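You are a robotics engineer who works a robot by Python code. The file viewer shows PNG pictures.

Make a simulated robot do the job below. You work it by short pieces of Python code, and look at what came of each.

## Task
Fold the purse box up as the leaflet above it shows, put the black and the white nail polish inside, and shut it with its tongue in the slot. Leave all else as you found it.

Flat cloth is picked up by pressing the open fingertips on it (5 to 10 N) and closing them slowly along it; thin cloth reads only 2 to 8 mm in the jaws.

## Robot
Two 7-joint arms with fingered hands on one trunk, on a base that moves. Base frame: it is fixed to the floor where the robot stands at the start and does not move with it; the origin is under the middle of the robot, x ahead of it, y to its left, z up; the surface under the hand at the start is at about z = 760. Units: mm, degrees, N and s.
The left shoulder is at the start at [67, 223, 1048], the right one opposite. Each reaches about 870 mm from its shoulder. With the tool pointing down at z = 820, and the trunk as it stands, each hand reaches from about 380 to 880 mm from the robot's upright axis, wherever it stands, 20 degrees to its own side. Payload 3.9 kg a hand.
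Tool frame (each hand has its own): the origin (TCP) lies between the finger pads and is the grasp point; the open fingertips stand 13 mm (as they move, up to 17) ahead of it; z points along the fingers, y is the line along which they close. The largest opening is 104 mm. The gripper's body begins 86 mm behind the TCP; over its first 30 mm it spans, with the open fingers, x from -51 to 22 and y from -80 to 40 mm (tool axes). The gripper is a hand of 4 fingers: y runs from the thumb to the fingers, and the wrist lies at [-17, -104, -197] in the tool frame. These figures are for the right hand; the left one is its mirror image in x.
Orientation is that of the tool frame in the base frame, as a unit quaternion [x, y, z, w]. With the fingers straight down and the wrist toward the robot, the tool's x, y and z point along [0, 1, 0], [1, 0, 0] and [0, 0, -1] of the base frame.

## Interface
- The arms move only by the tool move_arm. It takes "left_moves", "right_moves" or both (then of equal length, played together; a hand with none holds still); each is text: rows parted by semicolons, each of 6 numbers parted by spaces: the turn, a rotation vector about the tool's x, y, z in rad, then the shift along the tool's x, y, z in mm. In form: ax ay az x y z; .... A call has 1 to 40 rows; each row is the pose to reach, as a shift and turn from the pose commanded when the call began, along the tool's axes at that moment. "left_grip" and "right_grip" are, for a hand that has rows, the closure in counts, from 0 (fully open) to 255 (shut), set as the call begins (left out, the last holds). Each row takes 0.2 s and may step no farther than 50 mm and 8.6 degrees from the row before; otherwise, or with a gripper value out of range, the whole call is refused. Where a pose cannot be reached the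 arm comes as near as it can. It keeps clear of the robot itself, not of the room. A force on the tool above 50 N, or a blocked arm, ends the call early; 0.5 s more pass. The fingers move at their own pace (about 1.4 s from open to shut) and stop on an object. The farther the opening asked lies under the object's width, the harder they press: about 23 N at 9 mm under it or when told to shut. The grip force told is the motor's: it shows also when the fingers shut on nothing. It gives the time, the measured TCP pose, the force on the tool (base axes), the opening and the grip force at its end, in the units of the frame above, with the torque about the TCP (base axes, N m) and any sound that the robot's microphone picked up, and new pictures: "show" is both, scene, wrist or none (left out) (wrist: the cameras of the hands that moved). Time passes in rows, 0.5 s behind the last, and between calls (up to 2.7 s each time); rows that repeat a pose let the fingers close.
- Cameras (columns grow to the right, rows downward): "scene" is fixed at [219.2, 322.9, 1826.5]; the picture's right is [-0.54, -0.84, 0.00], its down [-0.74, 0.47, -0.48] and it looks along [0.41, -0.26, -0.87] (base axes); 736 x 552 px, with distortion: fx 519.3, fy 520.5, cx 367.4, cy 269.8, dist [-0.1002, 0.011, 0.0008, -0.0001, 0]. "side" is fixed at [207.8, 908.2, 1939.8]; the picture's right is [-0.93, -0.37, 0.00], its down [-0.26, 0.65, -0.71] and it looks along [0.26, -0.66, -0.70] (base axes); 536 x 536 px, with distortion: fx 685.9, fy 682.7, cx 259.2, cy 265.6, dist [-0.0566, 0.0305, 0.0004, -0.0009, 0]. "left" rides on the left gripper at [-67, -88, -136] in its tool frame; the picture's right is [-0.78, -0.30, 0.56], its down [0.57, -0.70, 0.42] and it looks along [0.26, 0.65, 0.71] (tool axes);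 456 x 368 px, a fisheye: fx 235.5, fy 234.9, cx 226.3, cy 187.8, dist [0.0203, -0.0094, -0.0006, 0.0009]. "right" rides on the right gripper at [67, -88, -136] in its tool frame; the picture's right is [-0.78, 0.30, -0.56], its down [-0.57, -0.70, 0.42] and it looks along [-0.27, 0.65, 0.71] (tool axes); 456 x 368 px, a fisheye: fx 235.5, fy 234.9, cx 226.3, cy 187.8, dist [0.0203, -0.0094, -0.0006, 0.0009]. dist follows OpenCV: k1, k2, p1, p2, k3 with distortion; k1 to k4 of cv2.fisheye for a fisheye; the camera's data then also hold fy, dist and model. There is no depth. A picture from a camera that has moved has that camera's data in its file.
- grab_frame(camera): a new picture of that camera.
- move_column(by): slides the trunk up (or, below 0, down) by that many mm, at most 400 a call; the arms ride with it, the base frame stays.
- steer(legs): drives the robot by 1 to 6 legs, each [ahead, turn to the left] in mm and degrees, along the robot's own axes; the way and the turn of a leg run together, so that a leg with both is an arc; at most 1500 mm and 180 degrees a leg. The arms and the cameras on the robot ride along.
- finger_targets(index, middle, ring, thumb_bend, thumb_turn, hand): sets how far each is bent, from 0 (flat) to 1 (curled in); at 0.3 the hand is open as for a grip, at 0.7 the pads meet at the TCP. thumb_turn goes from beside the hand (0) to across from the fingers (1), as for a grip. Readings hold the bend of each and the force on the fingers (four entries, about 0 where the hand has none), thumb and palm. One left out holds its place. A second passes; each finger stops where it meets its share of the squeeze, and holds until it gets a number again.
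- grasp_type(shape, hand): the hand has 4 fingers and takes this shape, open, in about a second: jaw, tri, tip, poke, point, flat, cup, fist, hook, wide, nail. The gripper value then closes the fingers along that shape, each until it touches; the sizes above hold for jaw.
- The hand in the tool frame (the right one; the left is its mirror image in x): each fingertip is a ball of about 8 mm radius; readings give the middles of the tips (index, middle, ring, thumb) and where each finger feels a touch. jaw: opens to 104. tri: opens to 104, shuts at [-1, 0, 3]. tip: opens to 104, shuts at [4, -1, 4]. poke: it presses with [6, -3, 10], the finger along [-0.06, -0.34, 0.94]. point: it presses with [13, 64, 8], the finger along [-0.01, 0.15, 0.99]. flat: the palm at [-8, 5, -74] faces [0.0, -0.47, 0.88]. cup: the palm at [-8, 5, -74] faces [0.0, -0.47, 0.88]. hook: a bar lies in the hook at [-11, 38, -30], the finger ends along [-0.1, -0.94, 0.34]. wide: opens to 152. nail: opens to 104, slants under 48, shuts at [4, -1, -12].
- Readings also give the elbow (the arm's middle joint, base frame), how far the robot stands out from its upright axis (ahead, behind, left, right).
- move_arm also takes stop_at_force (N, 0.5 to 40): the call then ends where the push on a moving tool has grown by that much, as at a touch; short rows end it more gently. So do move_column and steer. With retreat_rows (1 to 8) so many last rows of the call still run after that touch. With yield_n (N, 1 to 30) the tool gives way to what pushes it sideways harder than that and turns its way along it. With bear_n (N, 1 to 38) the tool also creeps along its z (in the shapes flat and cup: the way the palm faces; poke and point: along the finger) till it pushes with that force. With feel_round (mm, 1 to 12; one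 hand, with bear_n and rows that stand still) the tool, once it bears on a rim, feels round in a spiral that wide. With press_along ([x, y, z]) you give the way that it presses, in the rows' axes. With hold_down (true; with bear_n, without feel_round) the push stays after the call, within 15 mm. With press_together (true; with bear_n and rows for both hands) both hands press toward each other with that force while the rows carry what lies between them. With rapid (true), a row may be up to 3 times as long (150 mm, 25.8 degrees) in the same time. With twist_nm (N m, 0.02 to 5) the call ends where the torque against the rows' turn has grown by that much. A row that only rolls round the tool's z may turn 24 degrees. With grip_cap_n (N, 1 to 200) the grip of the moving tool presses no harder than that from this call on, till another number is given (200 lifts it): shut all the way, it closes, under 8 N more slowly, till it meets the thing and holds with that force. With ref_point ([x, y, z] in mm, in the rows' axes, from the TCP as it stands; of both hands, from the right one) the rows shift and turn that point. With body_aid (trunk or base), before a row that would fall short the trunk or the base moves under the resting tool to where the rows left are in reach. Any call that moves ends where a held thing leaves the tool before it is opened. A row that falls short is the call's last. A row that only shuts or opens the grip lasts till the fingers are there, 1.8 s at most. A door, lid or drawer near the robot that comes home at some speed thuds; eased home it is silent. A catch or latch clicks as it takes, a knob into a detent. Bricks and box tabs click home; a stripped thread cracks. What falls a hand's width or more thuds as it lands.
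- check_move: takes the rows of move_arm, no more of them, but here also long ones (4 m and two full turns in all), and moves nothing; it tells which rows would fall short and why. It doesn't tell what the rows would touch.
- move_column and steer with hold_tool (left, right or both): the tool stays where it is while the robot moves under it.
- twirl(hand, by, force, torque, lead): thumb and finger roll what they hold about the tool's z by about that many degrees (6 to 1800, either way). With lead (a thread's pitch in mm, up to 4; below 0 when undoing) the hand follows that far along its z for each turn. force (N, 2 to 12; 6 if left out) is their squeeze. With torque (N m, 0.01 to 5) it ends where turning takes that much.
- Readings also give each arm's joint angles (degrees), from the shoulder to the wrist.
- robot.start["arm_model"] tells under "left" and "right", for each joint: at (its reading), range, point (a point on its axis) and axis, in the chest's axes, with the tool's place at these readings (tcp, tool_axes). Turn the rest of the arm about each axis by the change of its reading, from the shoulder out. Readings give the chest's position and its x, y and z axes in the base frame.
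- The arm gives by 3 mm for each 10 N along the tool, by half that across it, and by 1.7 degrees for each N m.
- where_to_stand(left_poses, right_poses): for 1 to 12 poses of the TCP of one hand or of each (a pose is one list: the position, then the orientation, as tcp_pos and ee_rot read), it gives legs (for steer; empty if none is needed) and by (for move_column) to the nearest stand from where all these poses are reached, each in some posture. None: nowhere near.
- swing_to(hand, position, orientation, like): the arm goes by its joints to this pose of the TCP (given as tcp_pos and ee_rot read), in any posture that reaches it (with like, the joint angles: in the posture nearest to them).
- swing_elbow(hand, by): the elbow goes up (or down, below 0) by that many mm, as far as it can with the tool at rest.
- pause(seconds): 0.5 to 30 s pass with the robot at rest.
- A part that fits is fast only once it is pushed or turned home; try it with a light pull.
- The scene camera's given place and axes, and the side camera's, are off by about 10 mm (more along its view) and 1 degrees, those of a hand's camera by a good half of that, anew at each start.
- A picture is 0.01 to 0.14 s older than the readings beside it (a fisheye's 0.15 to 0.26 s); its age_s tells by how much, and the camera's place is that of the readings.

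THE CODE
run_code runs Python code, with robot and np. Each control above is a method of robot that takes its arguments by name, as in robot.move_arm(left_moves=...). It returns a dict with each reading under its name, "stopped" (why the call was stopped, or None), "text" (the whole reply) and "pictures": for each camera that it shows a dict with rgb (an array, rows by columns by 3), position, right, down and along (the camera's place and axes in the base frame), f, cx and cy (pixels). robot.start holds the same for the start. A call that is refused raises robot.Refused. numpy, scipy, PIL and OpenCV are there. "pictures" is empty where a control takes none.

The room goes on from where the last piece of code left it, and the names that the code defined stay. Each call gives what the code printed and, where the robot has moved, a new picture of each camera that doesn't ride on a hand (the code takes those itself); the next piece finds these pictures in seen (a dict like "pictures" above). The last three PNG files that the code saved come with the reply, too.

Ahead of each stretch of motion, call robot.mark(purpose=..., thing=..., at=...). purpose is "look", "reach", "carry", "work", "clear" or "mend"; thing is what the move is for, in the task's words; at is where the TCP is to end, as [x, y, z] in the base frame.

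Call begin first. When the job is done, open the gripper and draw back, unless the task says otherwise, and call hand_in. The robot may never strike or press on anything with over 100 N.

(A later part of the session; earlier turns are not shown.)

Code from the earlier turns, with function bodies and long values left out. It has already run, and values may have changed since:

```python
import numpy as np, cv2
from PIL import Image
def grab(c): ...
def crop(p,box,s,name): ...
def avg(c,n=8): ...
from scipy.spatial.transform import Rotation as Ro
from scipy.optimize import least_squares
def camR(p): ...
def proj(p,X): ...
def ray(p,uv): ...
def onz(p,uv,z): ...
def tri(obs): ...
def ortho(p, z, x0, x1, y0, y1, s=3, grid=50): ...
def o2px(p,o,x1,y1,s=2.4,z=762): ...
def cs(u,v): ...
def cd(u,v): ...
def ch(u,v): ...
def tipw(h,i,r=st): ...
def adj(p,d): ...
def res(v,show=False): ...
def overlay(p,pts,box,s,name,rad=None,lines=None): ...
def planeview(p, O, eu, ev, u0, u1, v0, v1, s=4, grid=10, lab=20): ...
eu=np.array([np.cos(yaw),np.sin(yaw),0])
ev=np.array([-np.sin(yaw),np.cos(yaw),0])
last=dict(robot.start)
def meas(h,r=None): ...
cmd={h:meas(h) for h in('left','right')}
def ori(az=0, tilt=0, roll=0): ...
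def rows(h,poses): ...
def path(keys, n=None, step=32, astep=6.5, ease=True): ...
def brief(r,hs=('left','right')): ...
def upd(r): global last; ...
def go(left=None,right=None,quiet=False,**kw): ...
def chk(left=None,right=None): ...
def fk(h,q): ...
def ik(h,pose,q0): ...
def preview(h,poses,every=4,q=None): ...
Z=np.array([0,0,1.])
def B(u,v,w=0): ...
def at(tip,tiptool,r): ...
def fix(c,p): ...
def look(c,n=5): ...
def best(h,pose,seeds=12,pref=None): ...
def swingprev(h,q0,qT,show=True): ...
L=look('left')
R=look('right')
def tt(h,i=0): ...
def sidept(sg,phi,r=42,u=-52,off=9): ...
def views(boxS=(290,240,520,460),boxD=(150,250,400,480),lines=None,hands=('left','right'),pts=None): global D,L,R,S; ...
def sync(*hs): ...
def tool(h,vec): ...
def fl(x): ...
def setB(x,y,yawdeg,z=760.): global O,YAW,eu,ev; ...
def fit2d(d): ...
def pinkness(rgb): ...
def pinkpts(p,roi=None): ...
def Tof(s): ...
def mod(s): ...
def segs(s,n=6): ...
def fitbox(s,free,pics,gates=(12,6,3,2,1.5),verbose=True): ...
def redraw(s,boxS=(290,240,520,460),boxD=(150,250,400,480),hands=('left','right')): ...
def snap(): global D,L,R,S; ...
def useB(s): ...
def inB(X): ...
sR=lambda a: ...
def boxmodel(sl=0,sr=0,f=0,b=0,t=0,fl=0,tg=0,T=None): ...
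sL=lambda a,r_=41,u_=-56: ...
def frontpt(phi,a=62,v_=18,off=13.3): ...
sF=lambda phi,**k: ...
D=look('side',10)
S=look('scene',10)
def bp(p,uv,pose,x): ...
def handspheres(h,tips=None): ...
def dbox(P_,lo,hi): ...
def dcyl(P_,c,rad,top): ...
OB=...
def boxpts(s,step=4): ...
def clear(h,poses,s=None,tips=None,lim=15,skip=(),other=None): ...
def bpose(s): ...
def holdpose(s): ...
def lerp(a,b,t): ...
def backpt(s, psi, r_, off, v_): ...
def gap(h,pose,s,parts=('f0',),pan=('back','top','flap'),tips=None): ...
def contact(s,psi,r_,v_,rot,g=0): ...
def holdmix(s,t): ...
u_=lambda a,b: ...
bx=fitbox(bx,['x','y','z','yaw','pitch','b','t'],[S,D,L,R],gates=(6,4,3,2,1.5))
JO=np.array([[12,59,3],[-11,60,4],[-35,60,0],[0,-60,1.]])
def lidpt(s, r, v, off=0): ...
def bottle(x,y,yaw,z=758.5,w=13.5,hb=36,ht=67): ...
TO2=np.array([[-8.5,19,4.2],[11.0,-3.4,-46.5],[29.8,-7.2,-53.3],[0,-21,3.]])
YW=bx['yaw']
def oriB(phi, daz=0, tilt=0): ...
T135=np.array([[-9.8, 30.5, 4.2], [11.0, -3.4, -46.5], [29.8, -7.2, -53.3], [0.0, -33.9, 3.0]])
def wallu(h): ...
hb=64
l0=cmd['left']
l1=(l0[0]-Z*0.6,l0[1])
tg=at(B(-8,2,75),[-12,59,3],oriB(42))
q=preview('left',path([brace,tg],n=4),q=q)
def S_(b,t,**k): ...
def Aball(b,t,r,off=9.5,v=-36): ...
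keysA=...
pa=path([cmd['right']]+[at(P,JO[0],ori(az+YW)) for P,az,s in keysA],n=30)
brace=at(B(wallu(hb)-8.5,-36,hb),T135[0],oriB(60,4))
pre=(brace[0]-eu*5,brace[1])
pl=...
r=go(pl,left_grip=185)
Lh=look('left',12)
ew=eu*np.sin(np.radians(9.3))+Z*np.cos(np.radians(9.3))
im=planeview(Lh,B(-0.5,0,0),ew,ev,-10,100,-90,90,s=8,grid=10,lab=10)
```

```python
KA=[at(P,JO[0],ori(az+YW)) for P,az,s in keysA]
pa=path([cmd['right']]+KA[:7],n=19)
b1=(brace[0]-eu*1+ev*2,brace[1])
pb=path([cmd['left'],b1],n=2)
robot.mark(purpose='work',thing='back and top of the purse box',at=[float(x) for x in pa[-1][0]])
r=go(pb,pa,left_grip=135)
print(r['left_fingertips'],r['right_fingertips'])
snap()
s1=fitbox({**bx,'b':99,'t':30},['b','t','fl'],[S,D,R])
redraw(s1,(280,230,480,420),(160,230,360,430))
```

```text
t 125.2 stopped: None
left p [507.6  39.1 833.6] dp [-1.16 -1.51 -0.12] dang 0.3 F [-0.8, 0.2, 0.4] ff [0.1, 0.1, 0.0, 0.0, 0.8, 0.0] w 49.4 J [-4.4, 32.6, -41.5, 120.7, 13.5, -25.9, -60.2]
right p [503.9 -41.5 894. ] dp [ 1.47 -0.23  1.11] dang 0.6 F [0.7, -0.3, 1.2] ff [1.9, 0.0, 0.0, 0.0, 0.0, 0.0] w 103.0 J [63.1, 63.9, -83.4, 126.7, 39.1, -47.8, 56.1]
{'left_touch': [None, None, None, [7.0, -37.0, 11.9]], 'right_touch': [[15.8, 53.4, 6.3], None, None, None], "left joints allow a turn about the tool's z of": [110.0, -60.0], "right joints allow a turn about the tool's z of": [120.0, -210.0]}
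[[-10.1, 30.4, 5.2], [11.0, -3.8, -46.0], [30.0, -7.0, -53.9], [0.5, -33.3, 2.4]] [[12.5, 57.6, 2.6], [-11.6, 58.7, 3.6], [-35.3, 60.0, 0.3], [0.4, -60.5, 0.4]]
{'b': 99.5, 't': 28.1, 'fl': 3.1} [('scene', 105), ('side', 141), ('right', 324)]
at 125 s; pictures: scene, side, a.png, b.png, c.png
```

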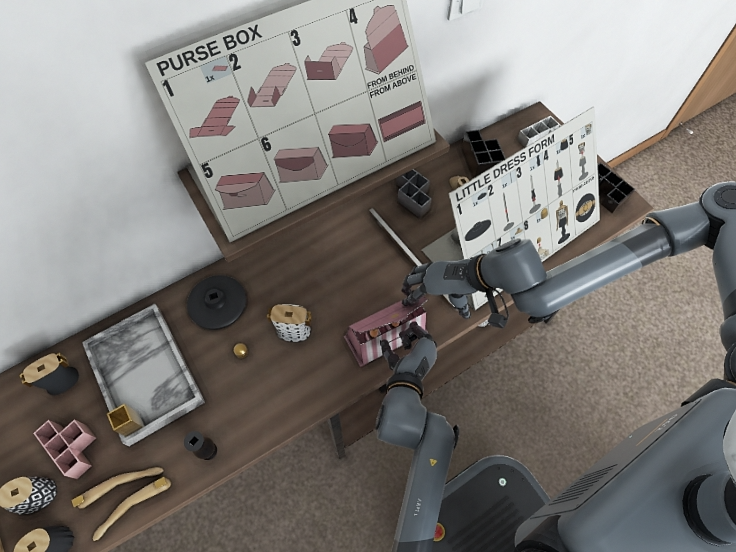

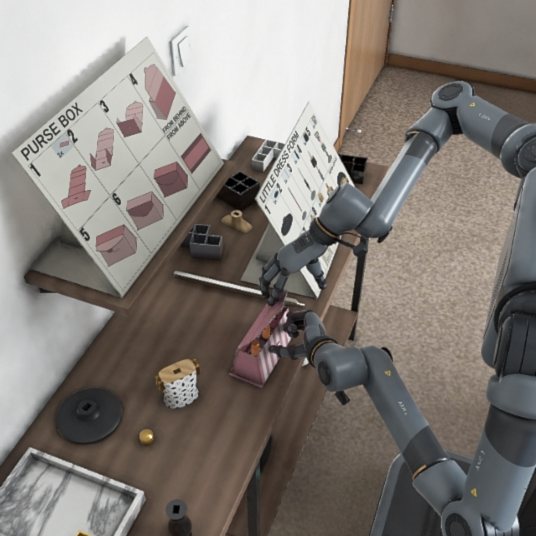

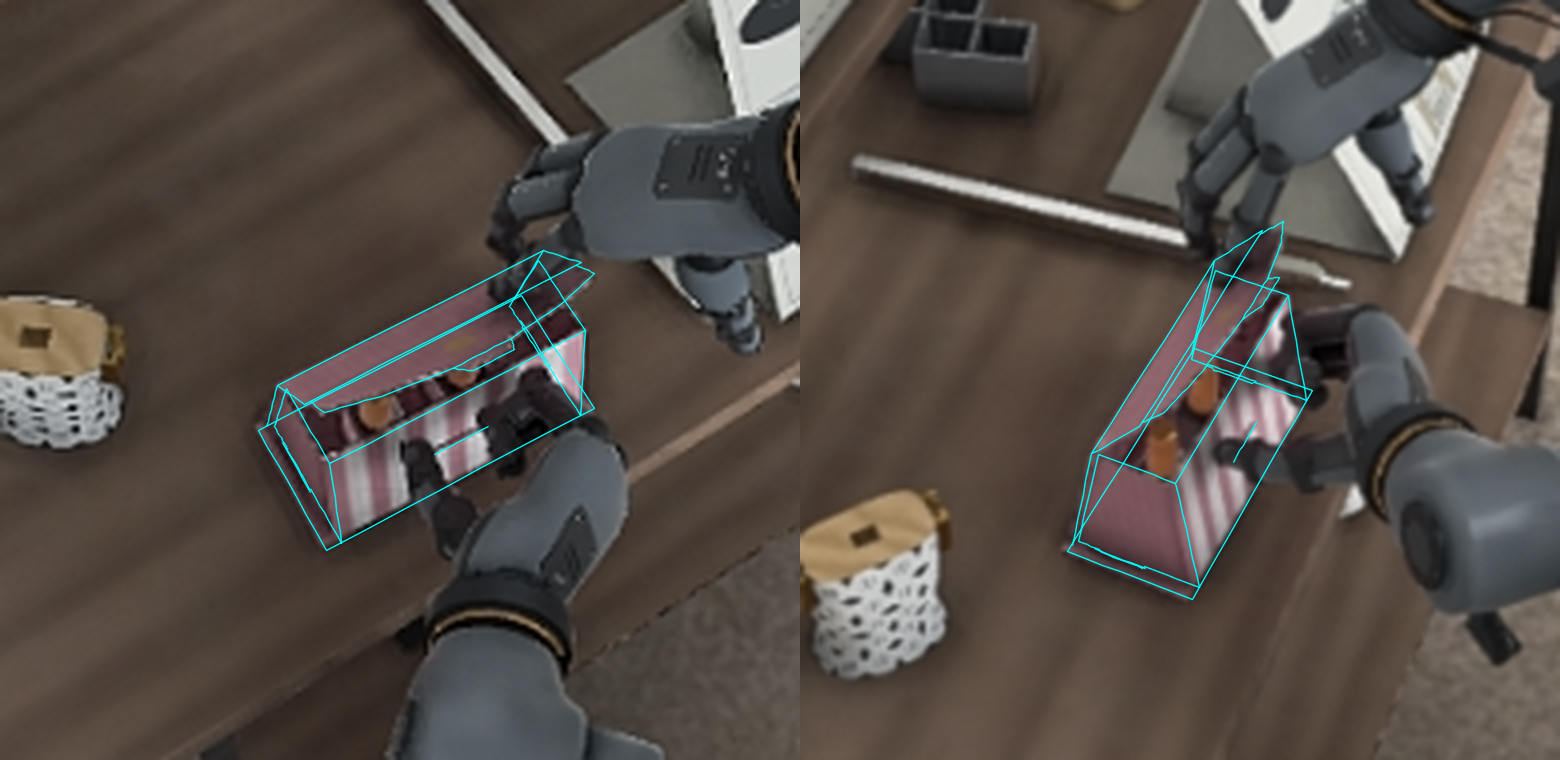

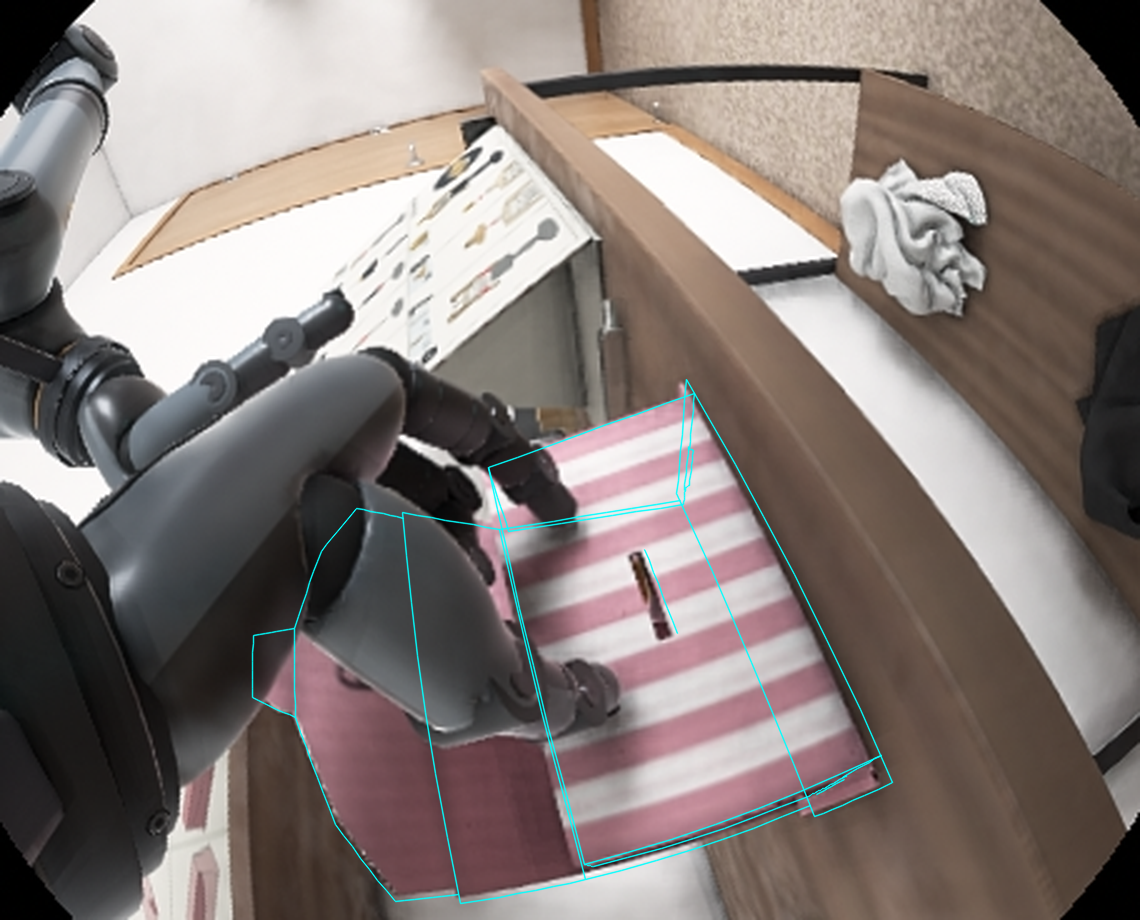

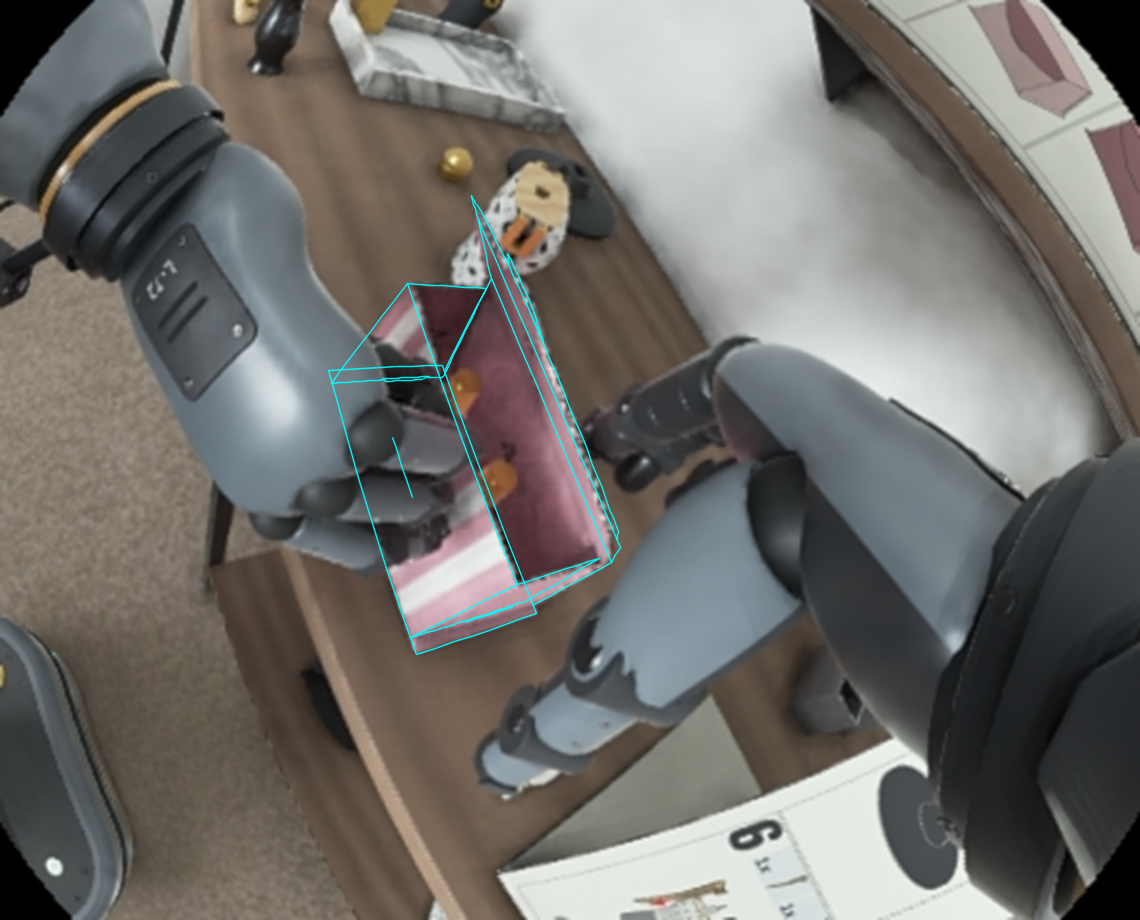

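```python
s1=fitbox(s1,['x','y','yaw','pitch','b','t','fl'],[S,D,R],gates=(3,2,1.5))
p,q=meas('right'); tp=inB(p+q.apply(last['right_fingertips'][0])); tc=inB(p+q.apply(last['right_touch'][0]))
c45=inB(lidpt(S_(99.5,28),0,0)); e=np.radians(99.5+28)
for P in (tp,tc): d=P-c45; print(P,'r',d[0]*np.cos(e)+d[2]*np.sin(e),'off',d[0]*np.sin(e)-d[2]*np.cos(e))
keys2=[(Aball(98,47,44,6.5),46,S_(98,45)),(Aball(94,65,41,6.5),48,S_(94,63)),(Aball(88,83,39,6.5),50,S_(88,81)),(Aball(83,99,38,7),50,S_(83,98))]
pa=path([cmd['right']]+[at(P,JO[0],ori(az+YW)) for P,az,s in keys2],n=11)
TOP=np.array([[-12,59,3], [11.0, -3.4, -46.5], [29.8, -7.2, -53.3], [0.0, -60, 1.0]])
b0=cmd['left']
wait=at(B(-42,2,108),TOP[0],oriB(42))
pb=[b0]+path([b0,(b0[0]-eu*34+Z*2+ev*8,oriB(58,3)),(B(-52,45,95),oriB(49,1)),wait],n=10)
# lid state for each row from the finger position
def state_of(ps,r):
    P=inB(ps[0]+ps[1].apply(JO[0]))
    f=lambda x:(inB(Aball(x[0],x[1],r,8.5))-P)[[0,2]]
    x=least_squares(f,[95,50],bounds=([60,0],[99.5,110])).x; return S_(*x)
st=[state_of(p,r) for p,r in zip(pa,np.linspace(46,38,len(pa)))]
print([(round(s['b']),round(s['t'])) for s in st])
clear('left',pb,st,tips=T135,lim=25,other=('right',pa,JO))
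clear('right',pa,None,tips=JO,lim=40)
chk(pb,pa); print(inB(pa[-1][0]+pa[-1][1].apply(JO[0])))
```

```text
{'x': 508.9, 'y': 44.0, 'yaw': -5.1, 'pitch': -0.0, 'b': 100.1, 't': 26.2, 'fl': 5.2} [('scene', 104), ('side', 141), ('right', 326)]
[ 35.57 -36.93 130.83] r 49.103025680609804 off 4.289814498049701
[ 30.28 -37.33 127.08] r 49.35777848050167 off -2.1903215879051565
[(99, 36), (99, 38), (99, 41), (98, 49), (95, 62), (92, 73), (89, 82), (86, 89), (84, 94), (83, 98), (83, 101)]
left clear: [(-0.3, 'front', 'thumb', 0), (0.4, 'front', 'f0', 0), (10.6, 'tongue', 'f2', 4), (18.6, 'flap', 'f2', 0), (21.6, 'tongue', 'f0', 8), (22.1, 'white', 'thumb', 0), (24.1, 'tongue', 'f1', 5)]
right clear: [(19.5, 'black', 'f0', 10), (21.0, 'black', 'f1', 9), (37.3, 'black', 'f2', 5)]
every row is in reach
left fingertips at the last pose, as now bent (base frame): [[471.0, 76.0, 869.0], [455.0, 112.0, 921.0], [464.0, 114.0, 940.0], [482.0, 140.0, 877.0]]
right fingertips at the last pose, as now bent (base frame): [[555.0, 2.0, 856.0], [573.0, -12.0, 855.0], [591.0, -28.0, 858.0], [482.0, -90.0, 858.0]]
[ 49.81 -36.    95.49]
at 125 s; pictures: scene, side
```

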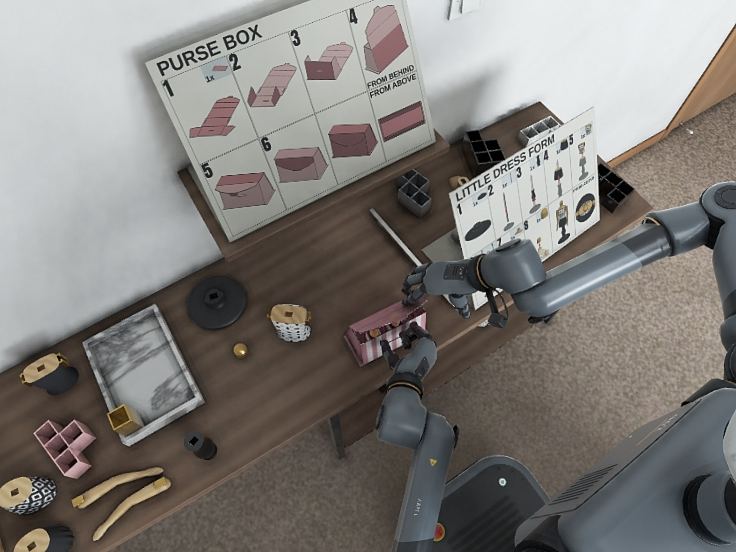

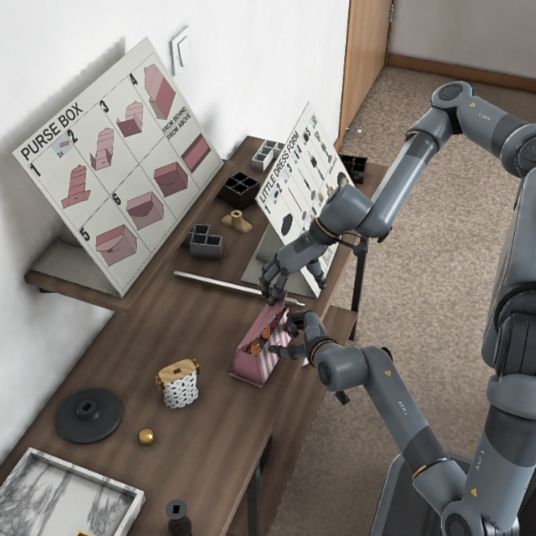

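```python
robot.mark(purpose='work',thing='top of the purse box',at=[float(x) for x in pa[-1][0]])
r=go(pb,pa)
print(r['left_fingertips'],r['right_fingertips'])
snap()
s2=fitbox({**s1,'b':83,'t':97,'fl':0},['b','t','fl'],[S,D,R])
redraw(s2,(300,250,460,400),(190,270,350,410))
```

```text
t 127.9 stopped: None
left p [477.7 106.4 878.7] dp [ 0.08 -0.48 -0.56] dang 0.1 F [-0.4, 0.4, -0.5] ff [0.0, 0.0, 0.1, 0.0, 0.0, 0.0] w 48.4 J [2.0, 54.9, -32.5, 136.6, 42.6, -44.2, -52.6]
right p [524.7 -48.2 858.5] dp [ 1.68 -1.56 -0.99] dang 0.1 F [0.0, -0.6, -0.7] ff [0.0, 0.0, 0.0, 0.0, 0.0, 0.1] w 104.0 J [64.9, 62.2, -87.7, 119.3, 44.4, -38.3, 45.1]
{"left joints allow a turn about the tool's z of": [240.0, -70.0], "right joints allow a turn about the tool's z of": [130.0, -20.0]}
[[-10.1, 30.4, 5.2], [11.0, -3.8, -46.0], [30.0, -7.0, -53.9], [0.5, -32.8, 2.4]] [[12.7, 59.0, 3.1], [-11.6, 58.7, 3.6], [-35.3, 60.0, 0.3], [0.4, -60.5, 0.4]]
{'b': 78.7, 't': 112.7, 'fl': 27.9} [('scene', 25), ('side', 50), ('right', 130)]
at 128 s; pictures: scene, side, a.png, b.png, c.png
```

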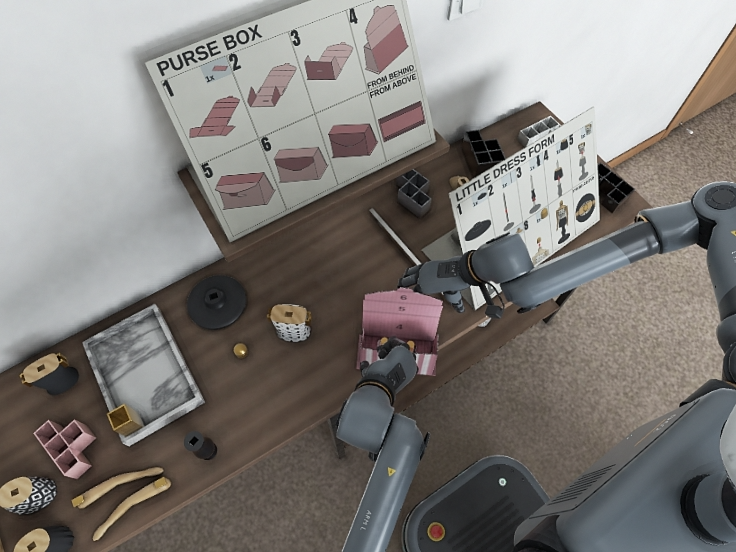

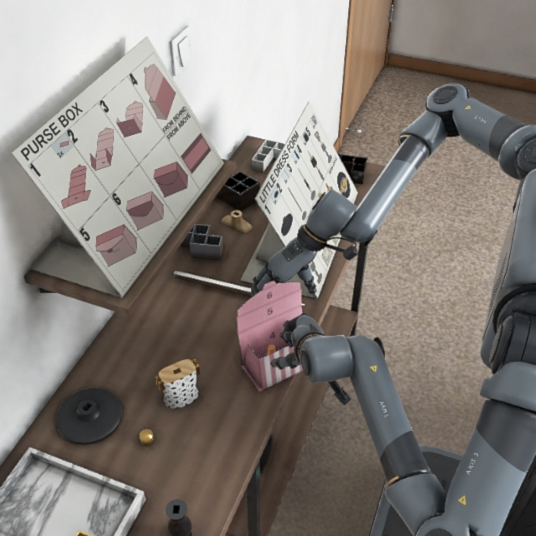

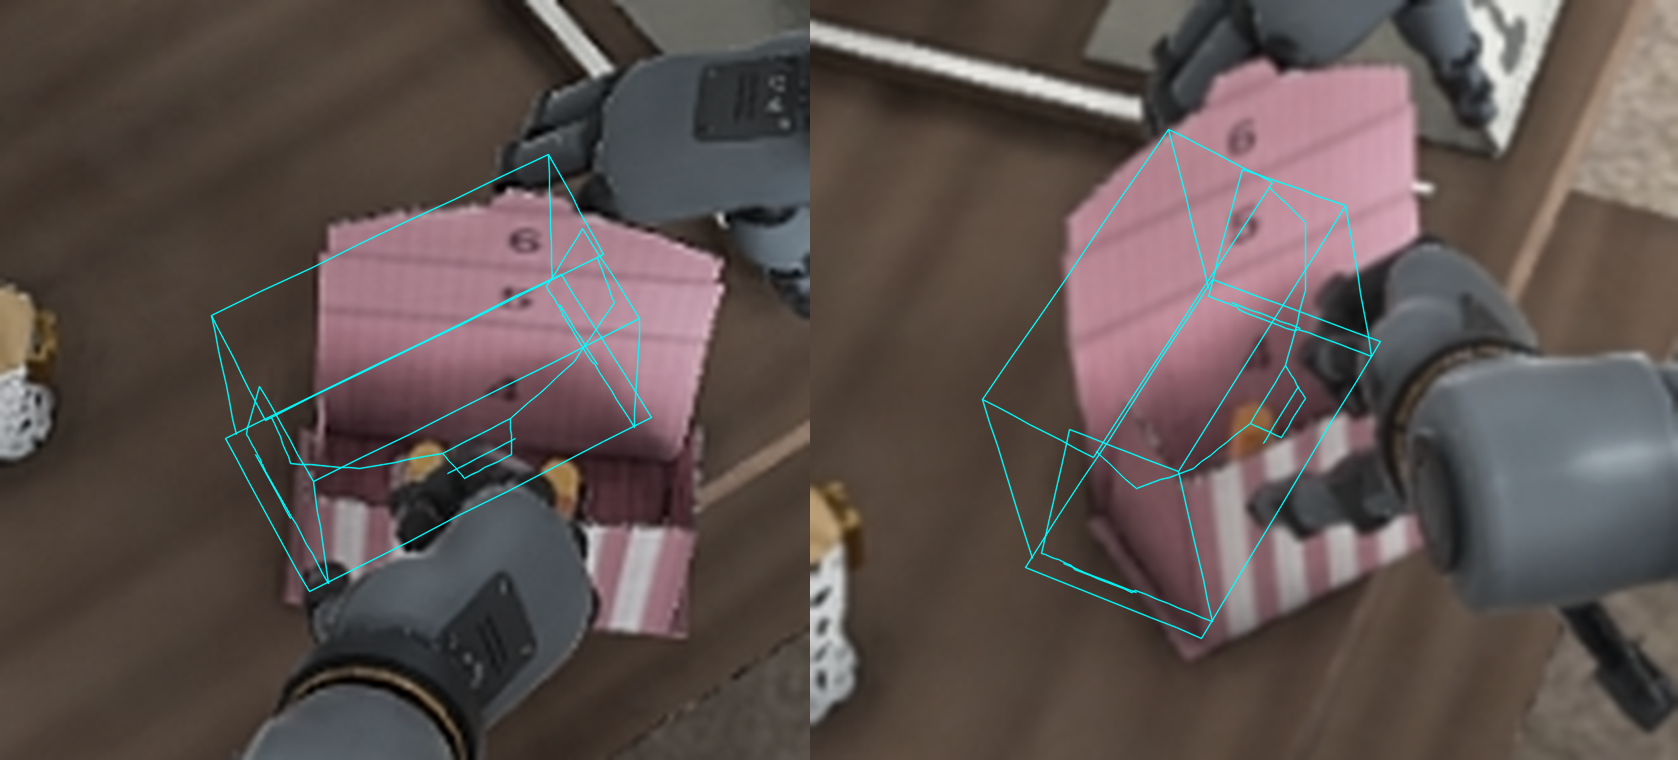

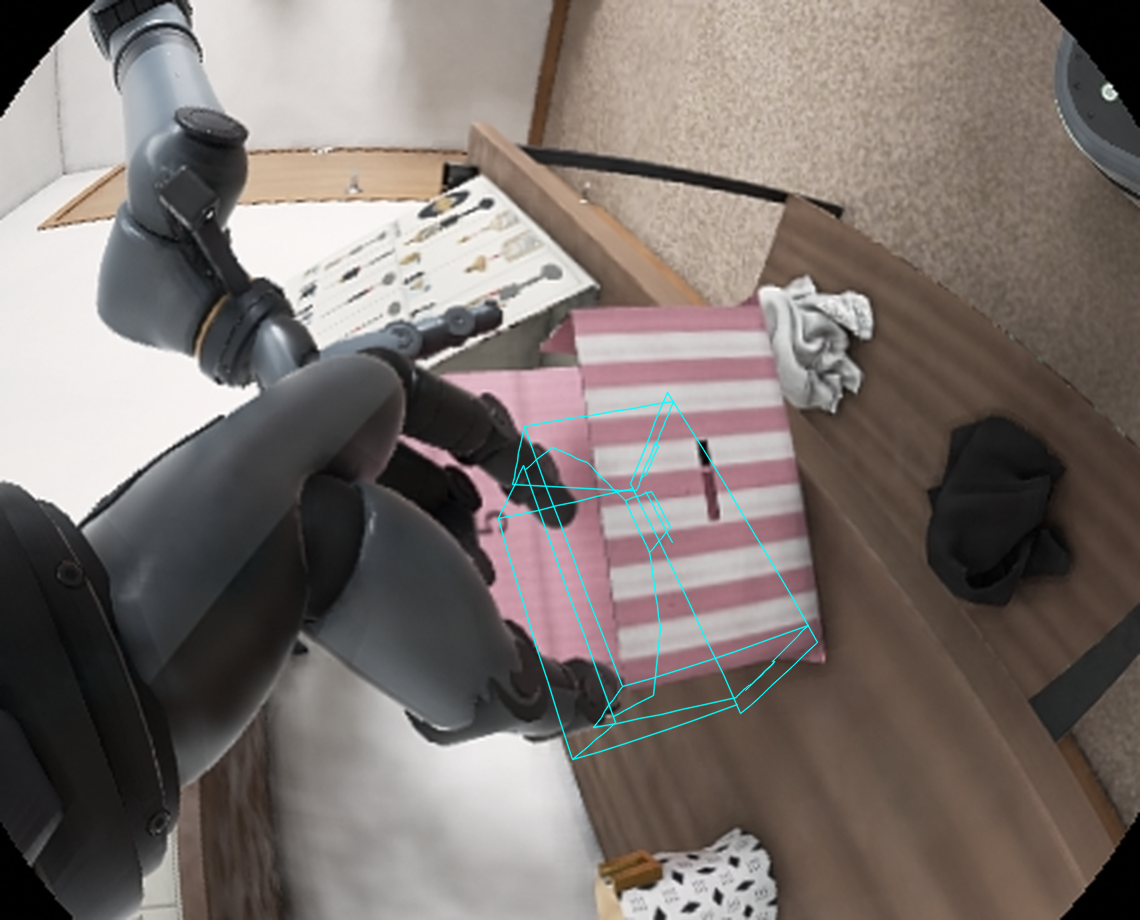

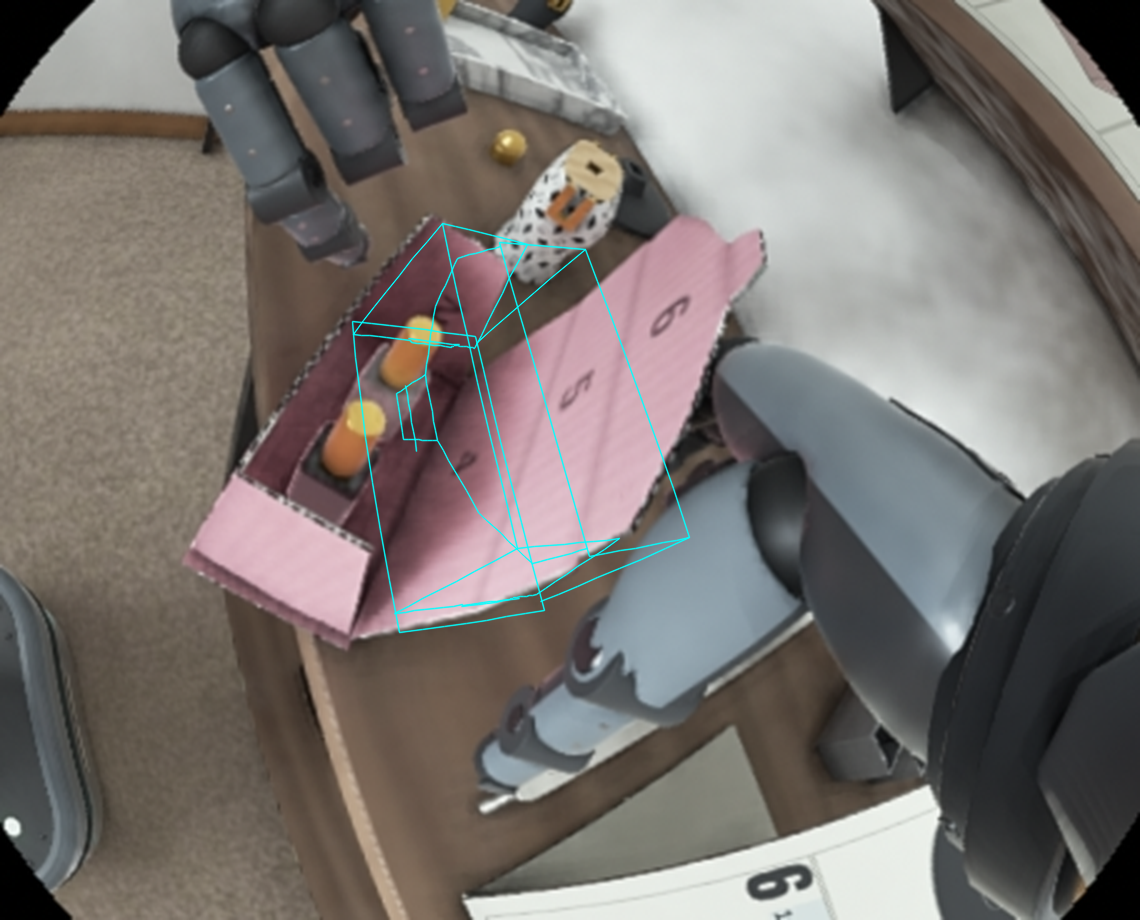

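```python
g0={**bx,'x':455,'y':35,'yaw':-38,'b':60,'t':5,'fl':0}
s2=fitbox(g0,['x','y','yaw','b','t'],[S,D,R,L],gates=(25,15,8,4,2))
s2=fitbox(s2,['x','y','z','yaw','pitch','roll','b','t','fl'],[S,D,R,L],gates=(4,2,1.5))
redraw(s2,(320,260,480,400),(200,260,360,410))
```

```text
{'x': 461.8, 'y': 62.1, 'yaw': -38.3, 'b': 55.5, 't': 40.3} [('scene', 96), ('side', 101), ('right', 279), ('left', 453)]
{'x': 460.6, 'y': 63.4, 'z': 761.8, 'yaw': -37.9, 'pitch': -1.3, 'roll': 0.7, 'b': 54.9, 't': 42.9, 'fl': 1.7} [('scene', 88), ('side', 79), ('right', 254), ('left', 375)]
at 128 s; pictures: a.png, b.png, c.png
```

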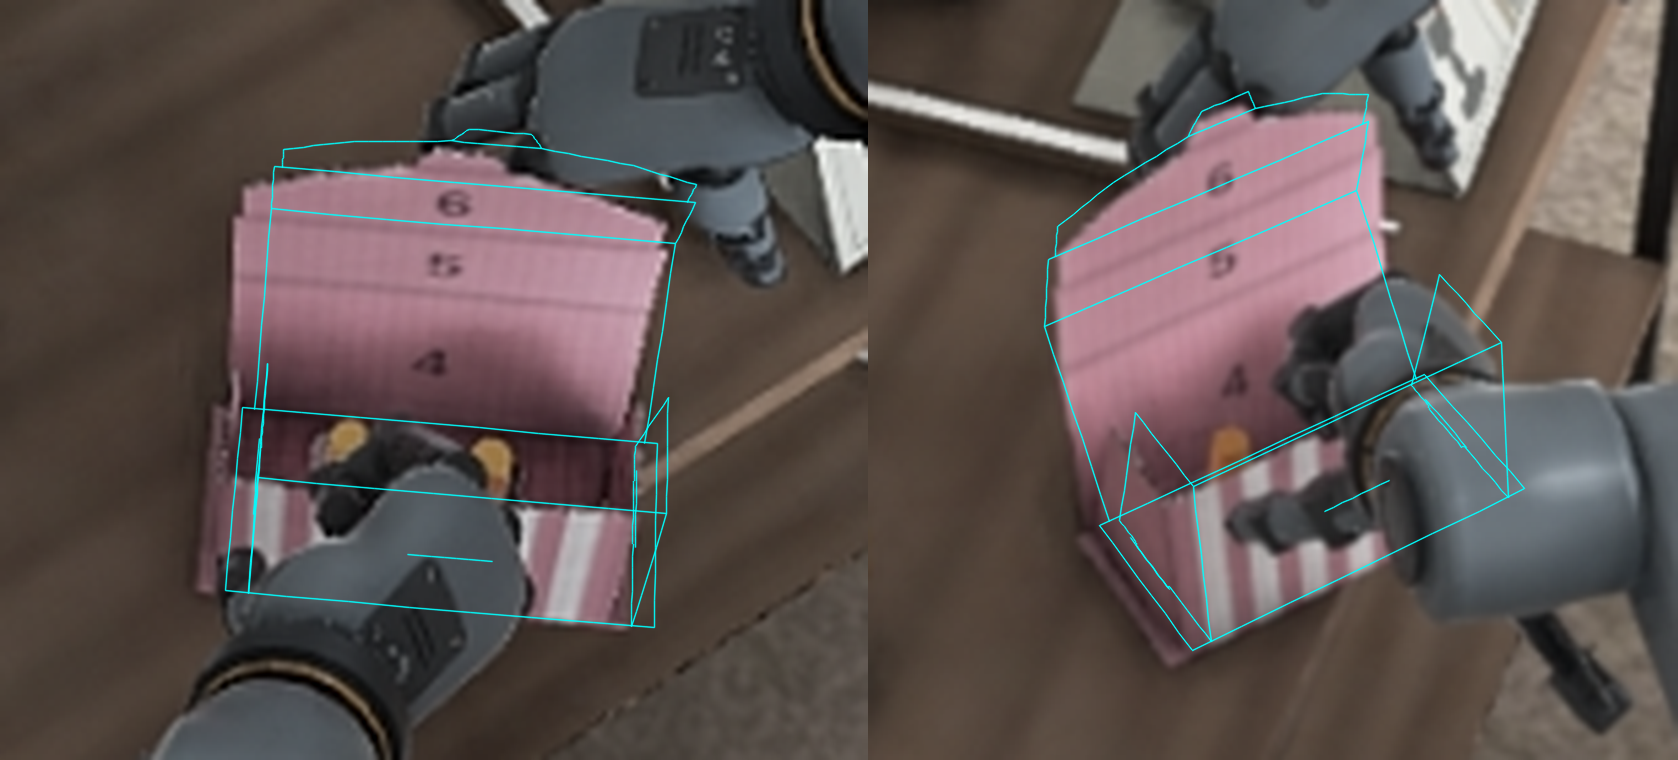

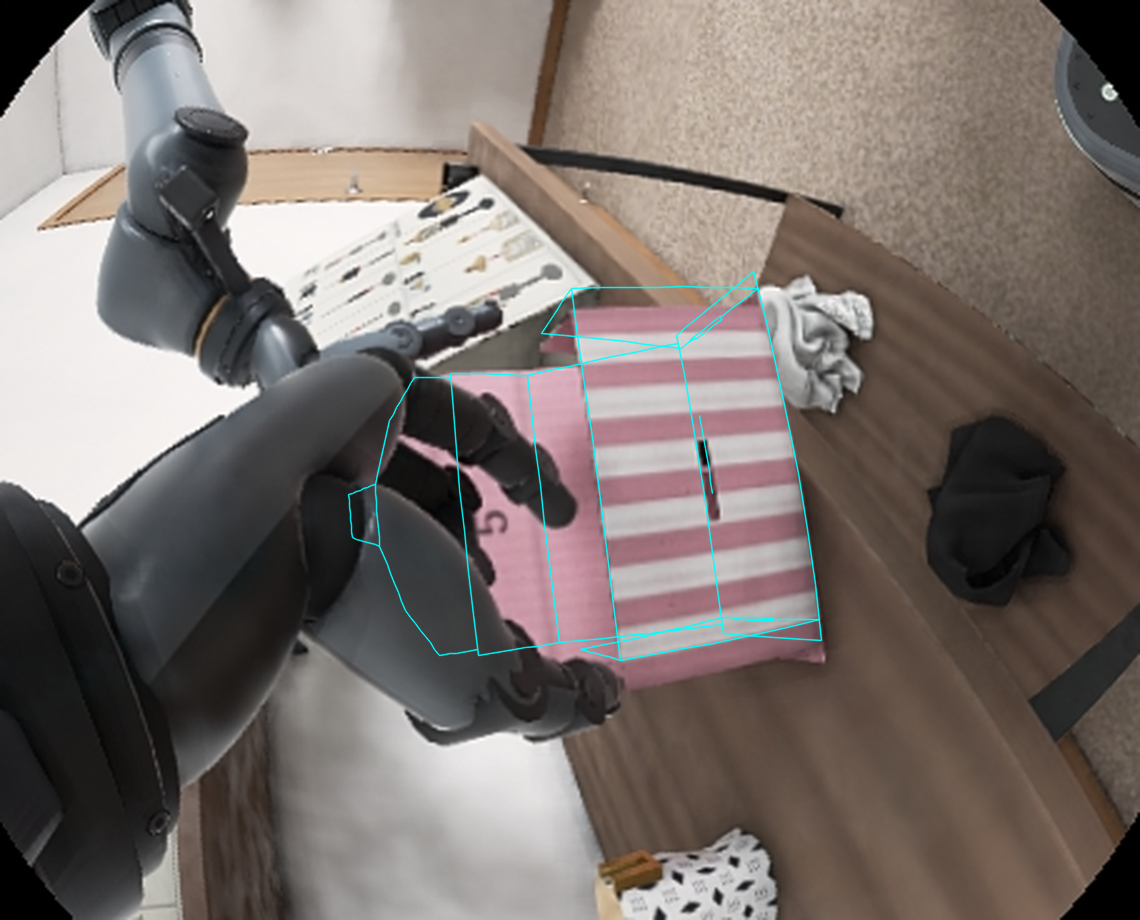

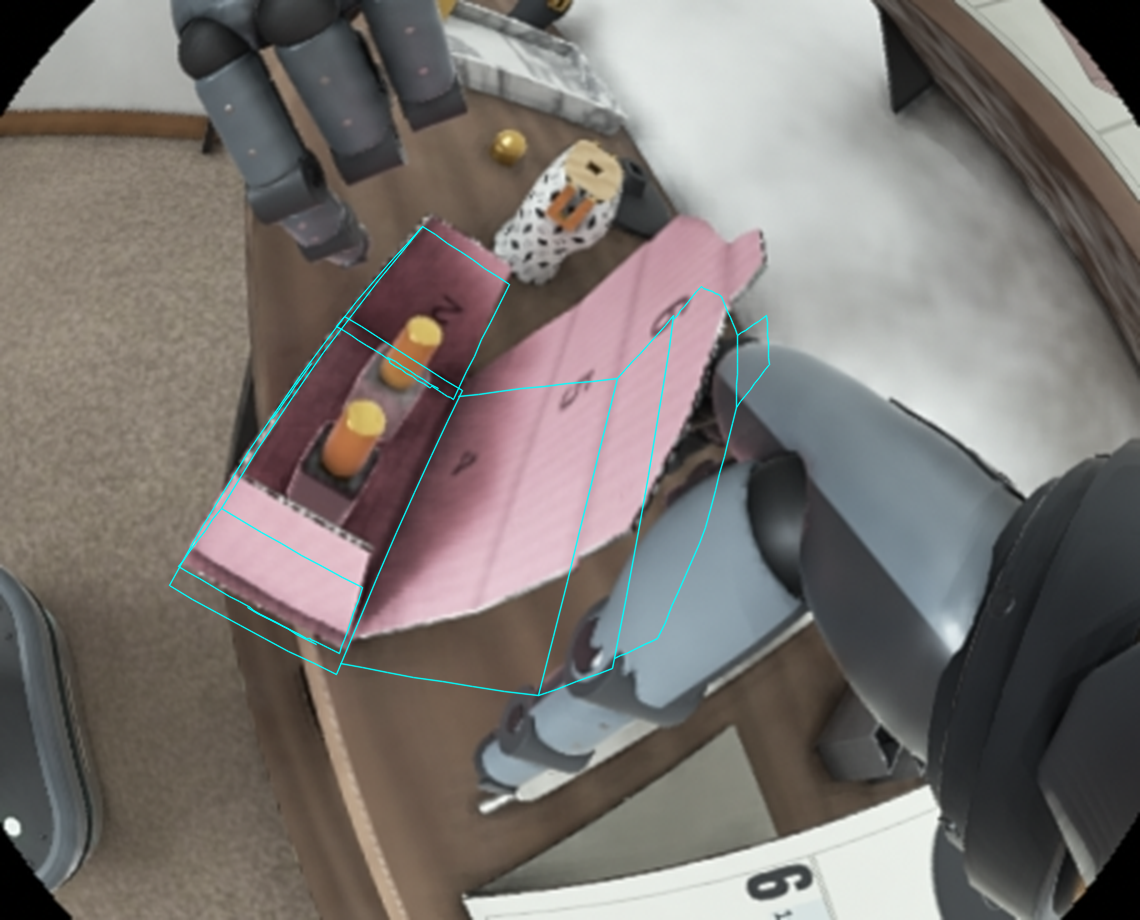

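```python
g0={**bx,'x':468,'y':72,'yaw':-38,'b':70,'t':8,'fl':3}
s2=fitbox(g0,['x','y','yaw','b','t'],[S,D,R,L],gates=(10,6,4,2))
s2=fitbox(s2,['x','y','z','yaw','pitch','roll','b','t','fl'],[S,D,R,L],gates=(4,2,1.5))
redraw(s2,(320,260,480,400),(200,260,360,410),hands=('right',))
Image.fromarray(ortho(S,758.5,380,760,-200,300,s=2.5)).save('b.png')
```

```text
{'x': 468.1, 'y': 71.2, 'yaw': -38.1, 'b': 80.7, 't': -3.9} [('scene', 160), ('side', 146), ('right', 449), ('left', 597)]
{'x': 467.1, 'y': 71.9, 'z': 762.2, 'yaw': -38.0, 'pitch': -1.3, 'roll': -0.0, 'b': 80.6, 't': 6.6, 'fl': -19.0} [('scene', 155), ('side', 133), ('right', 487), ('left', 540)]
at 128 s; pictures: a.png, c.png, b.png
```

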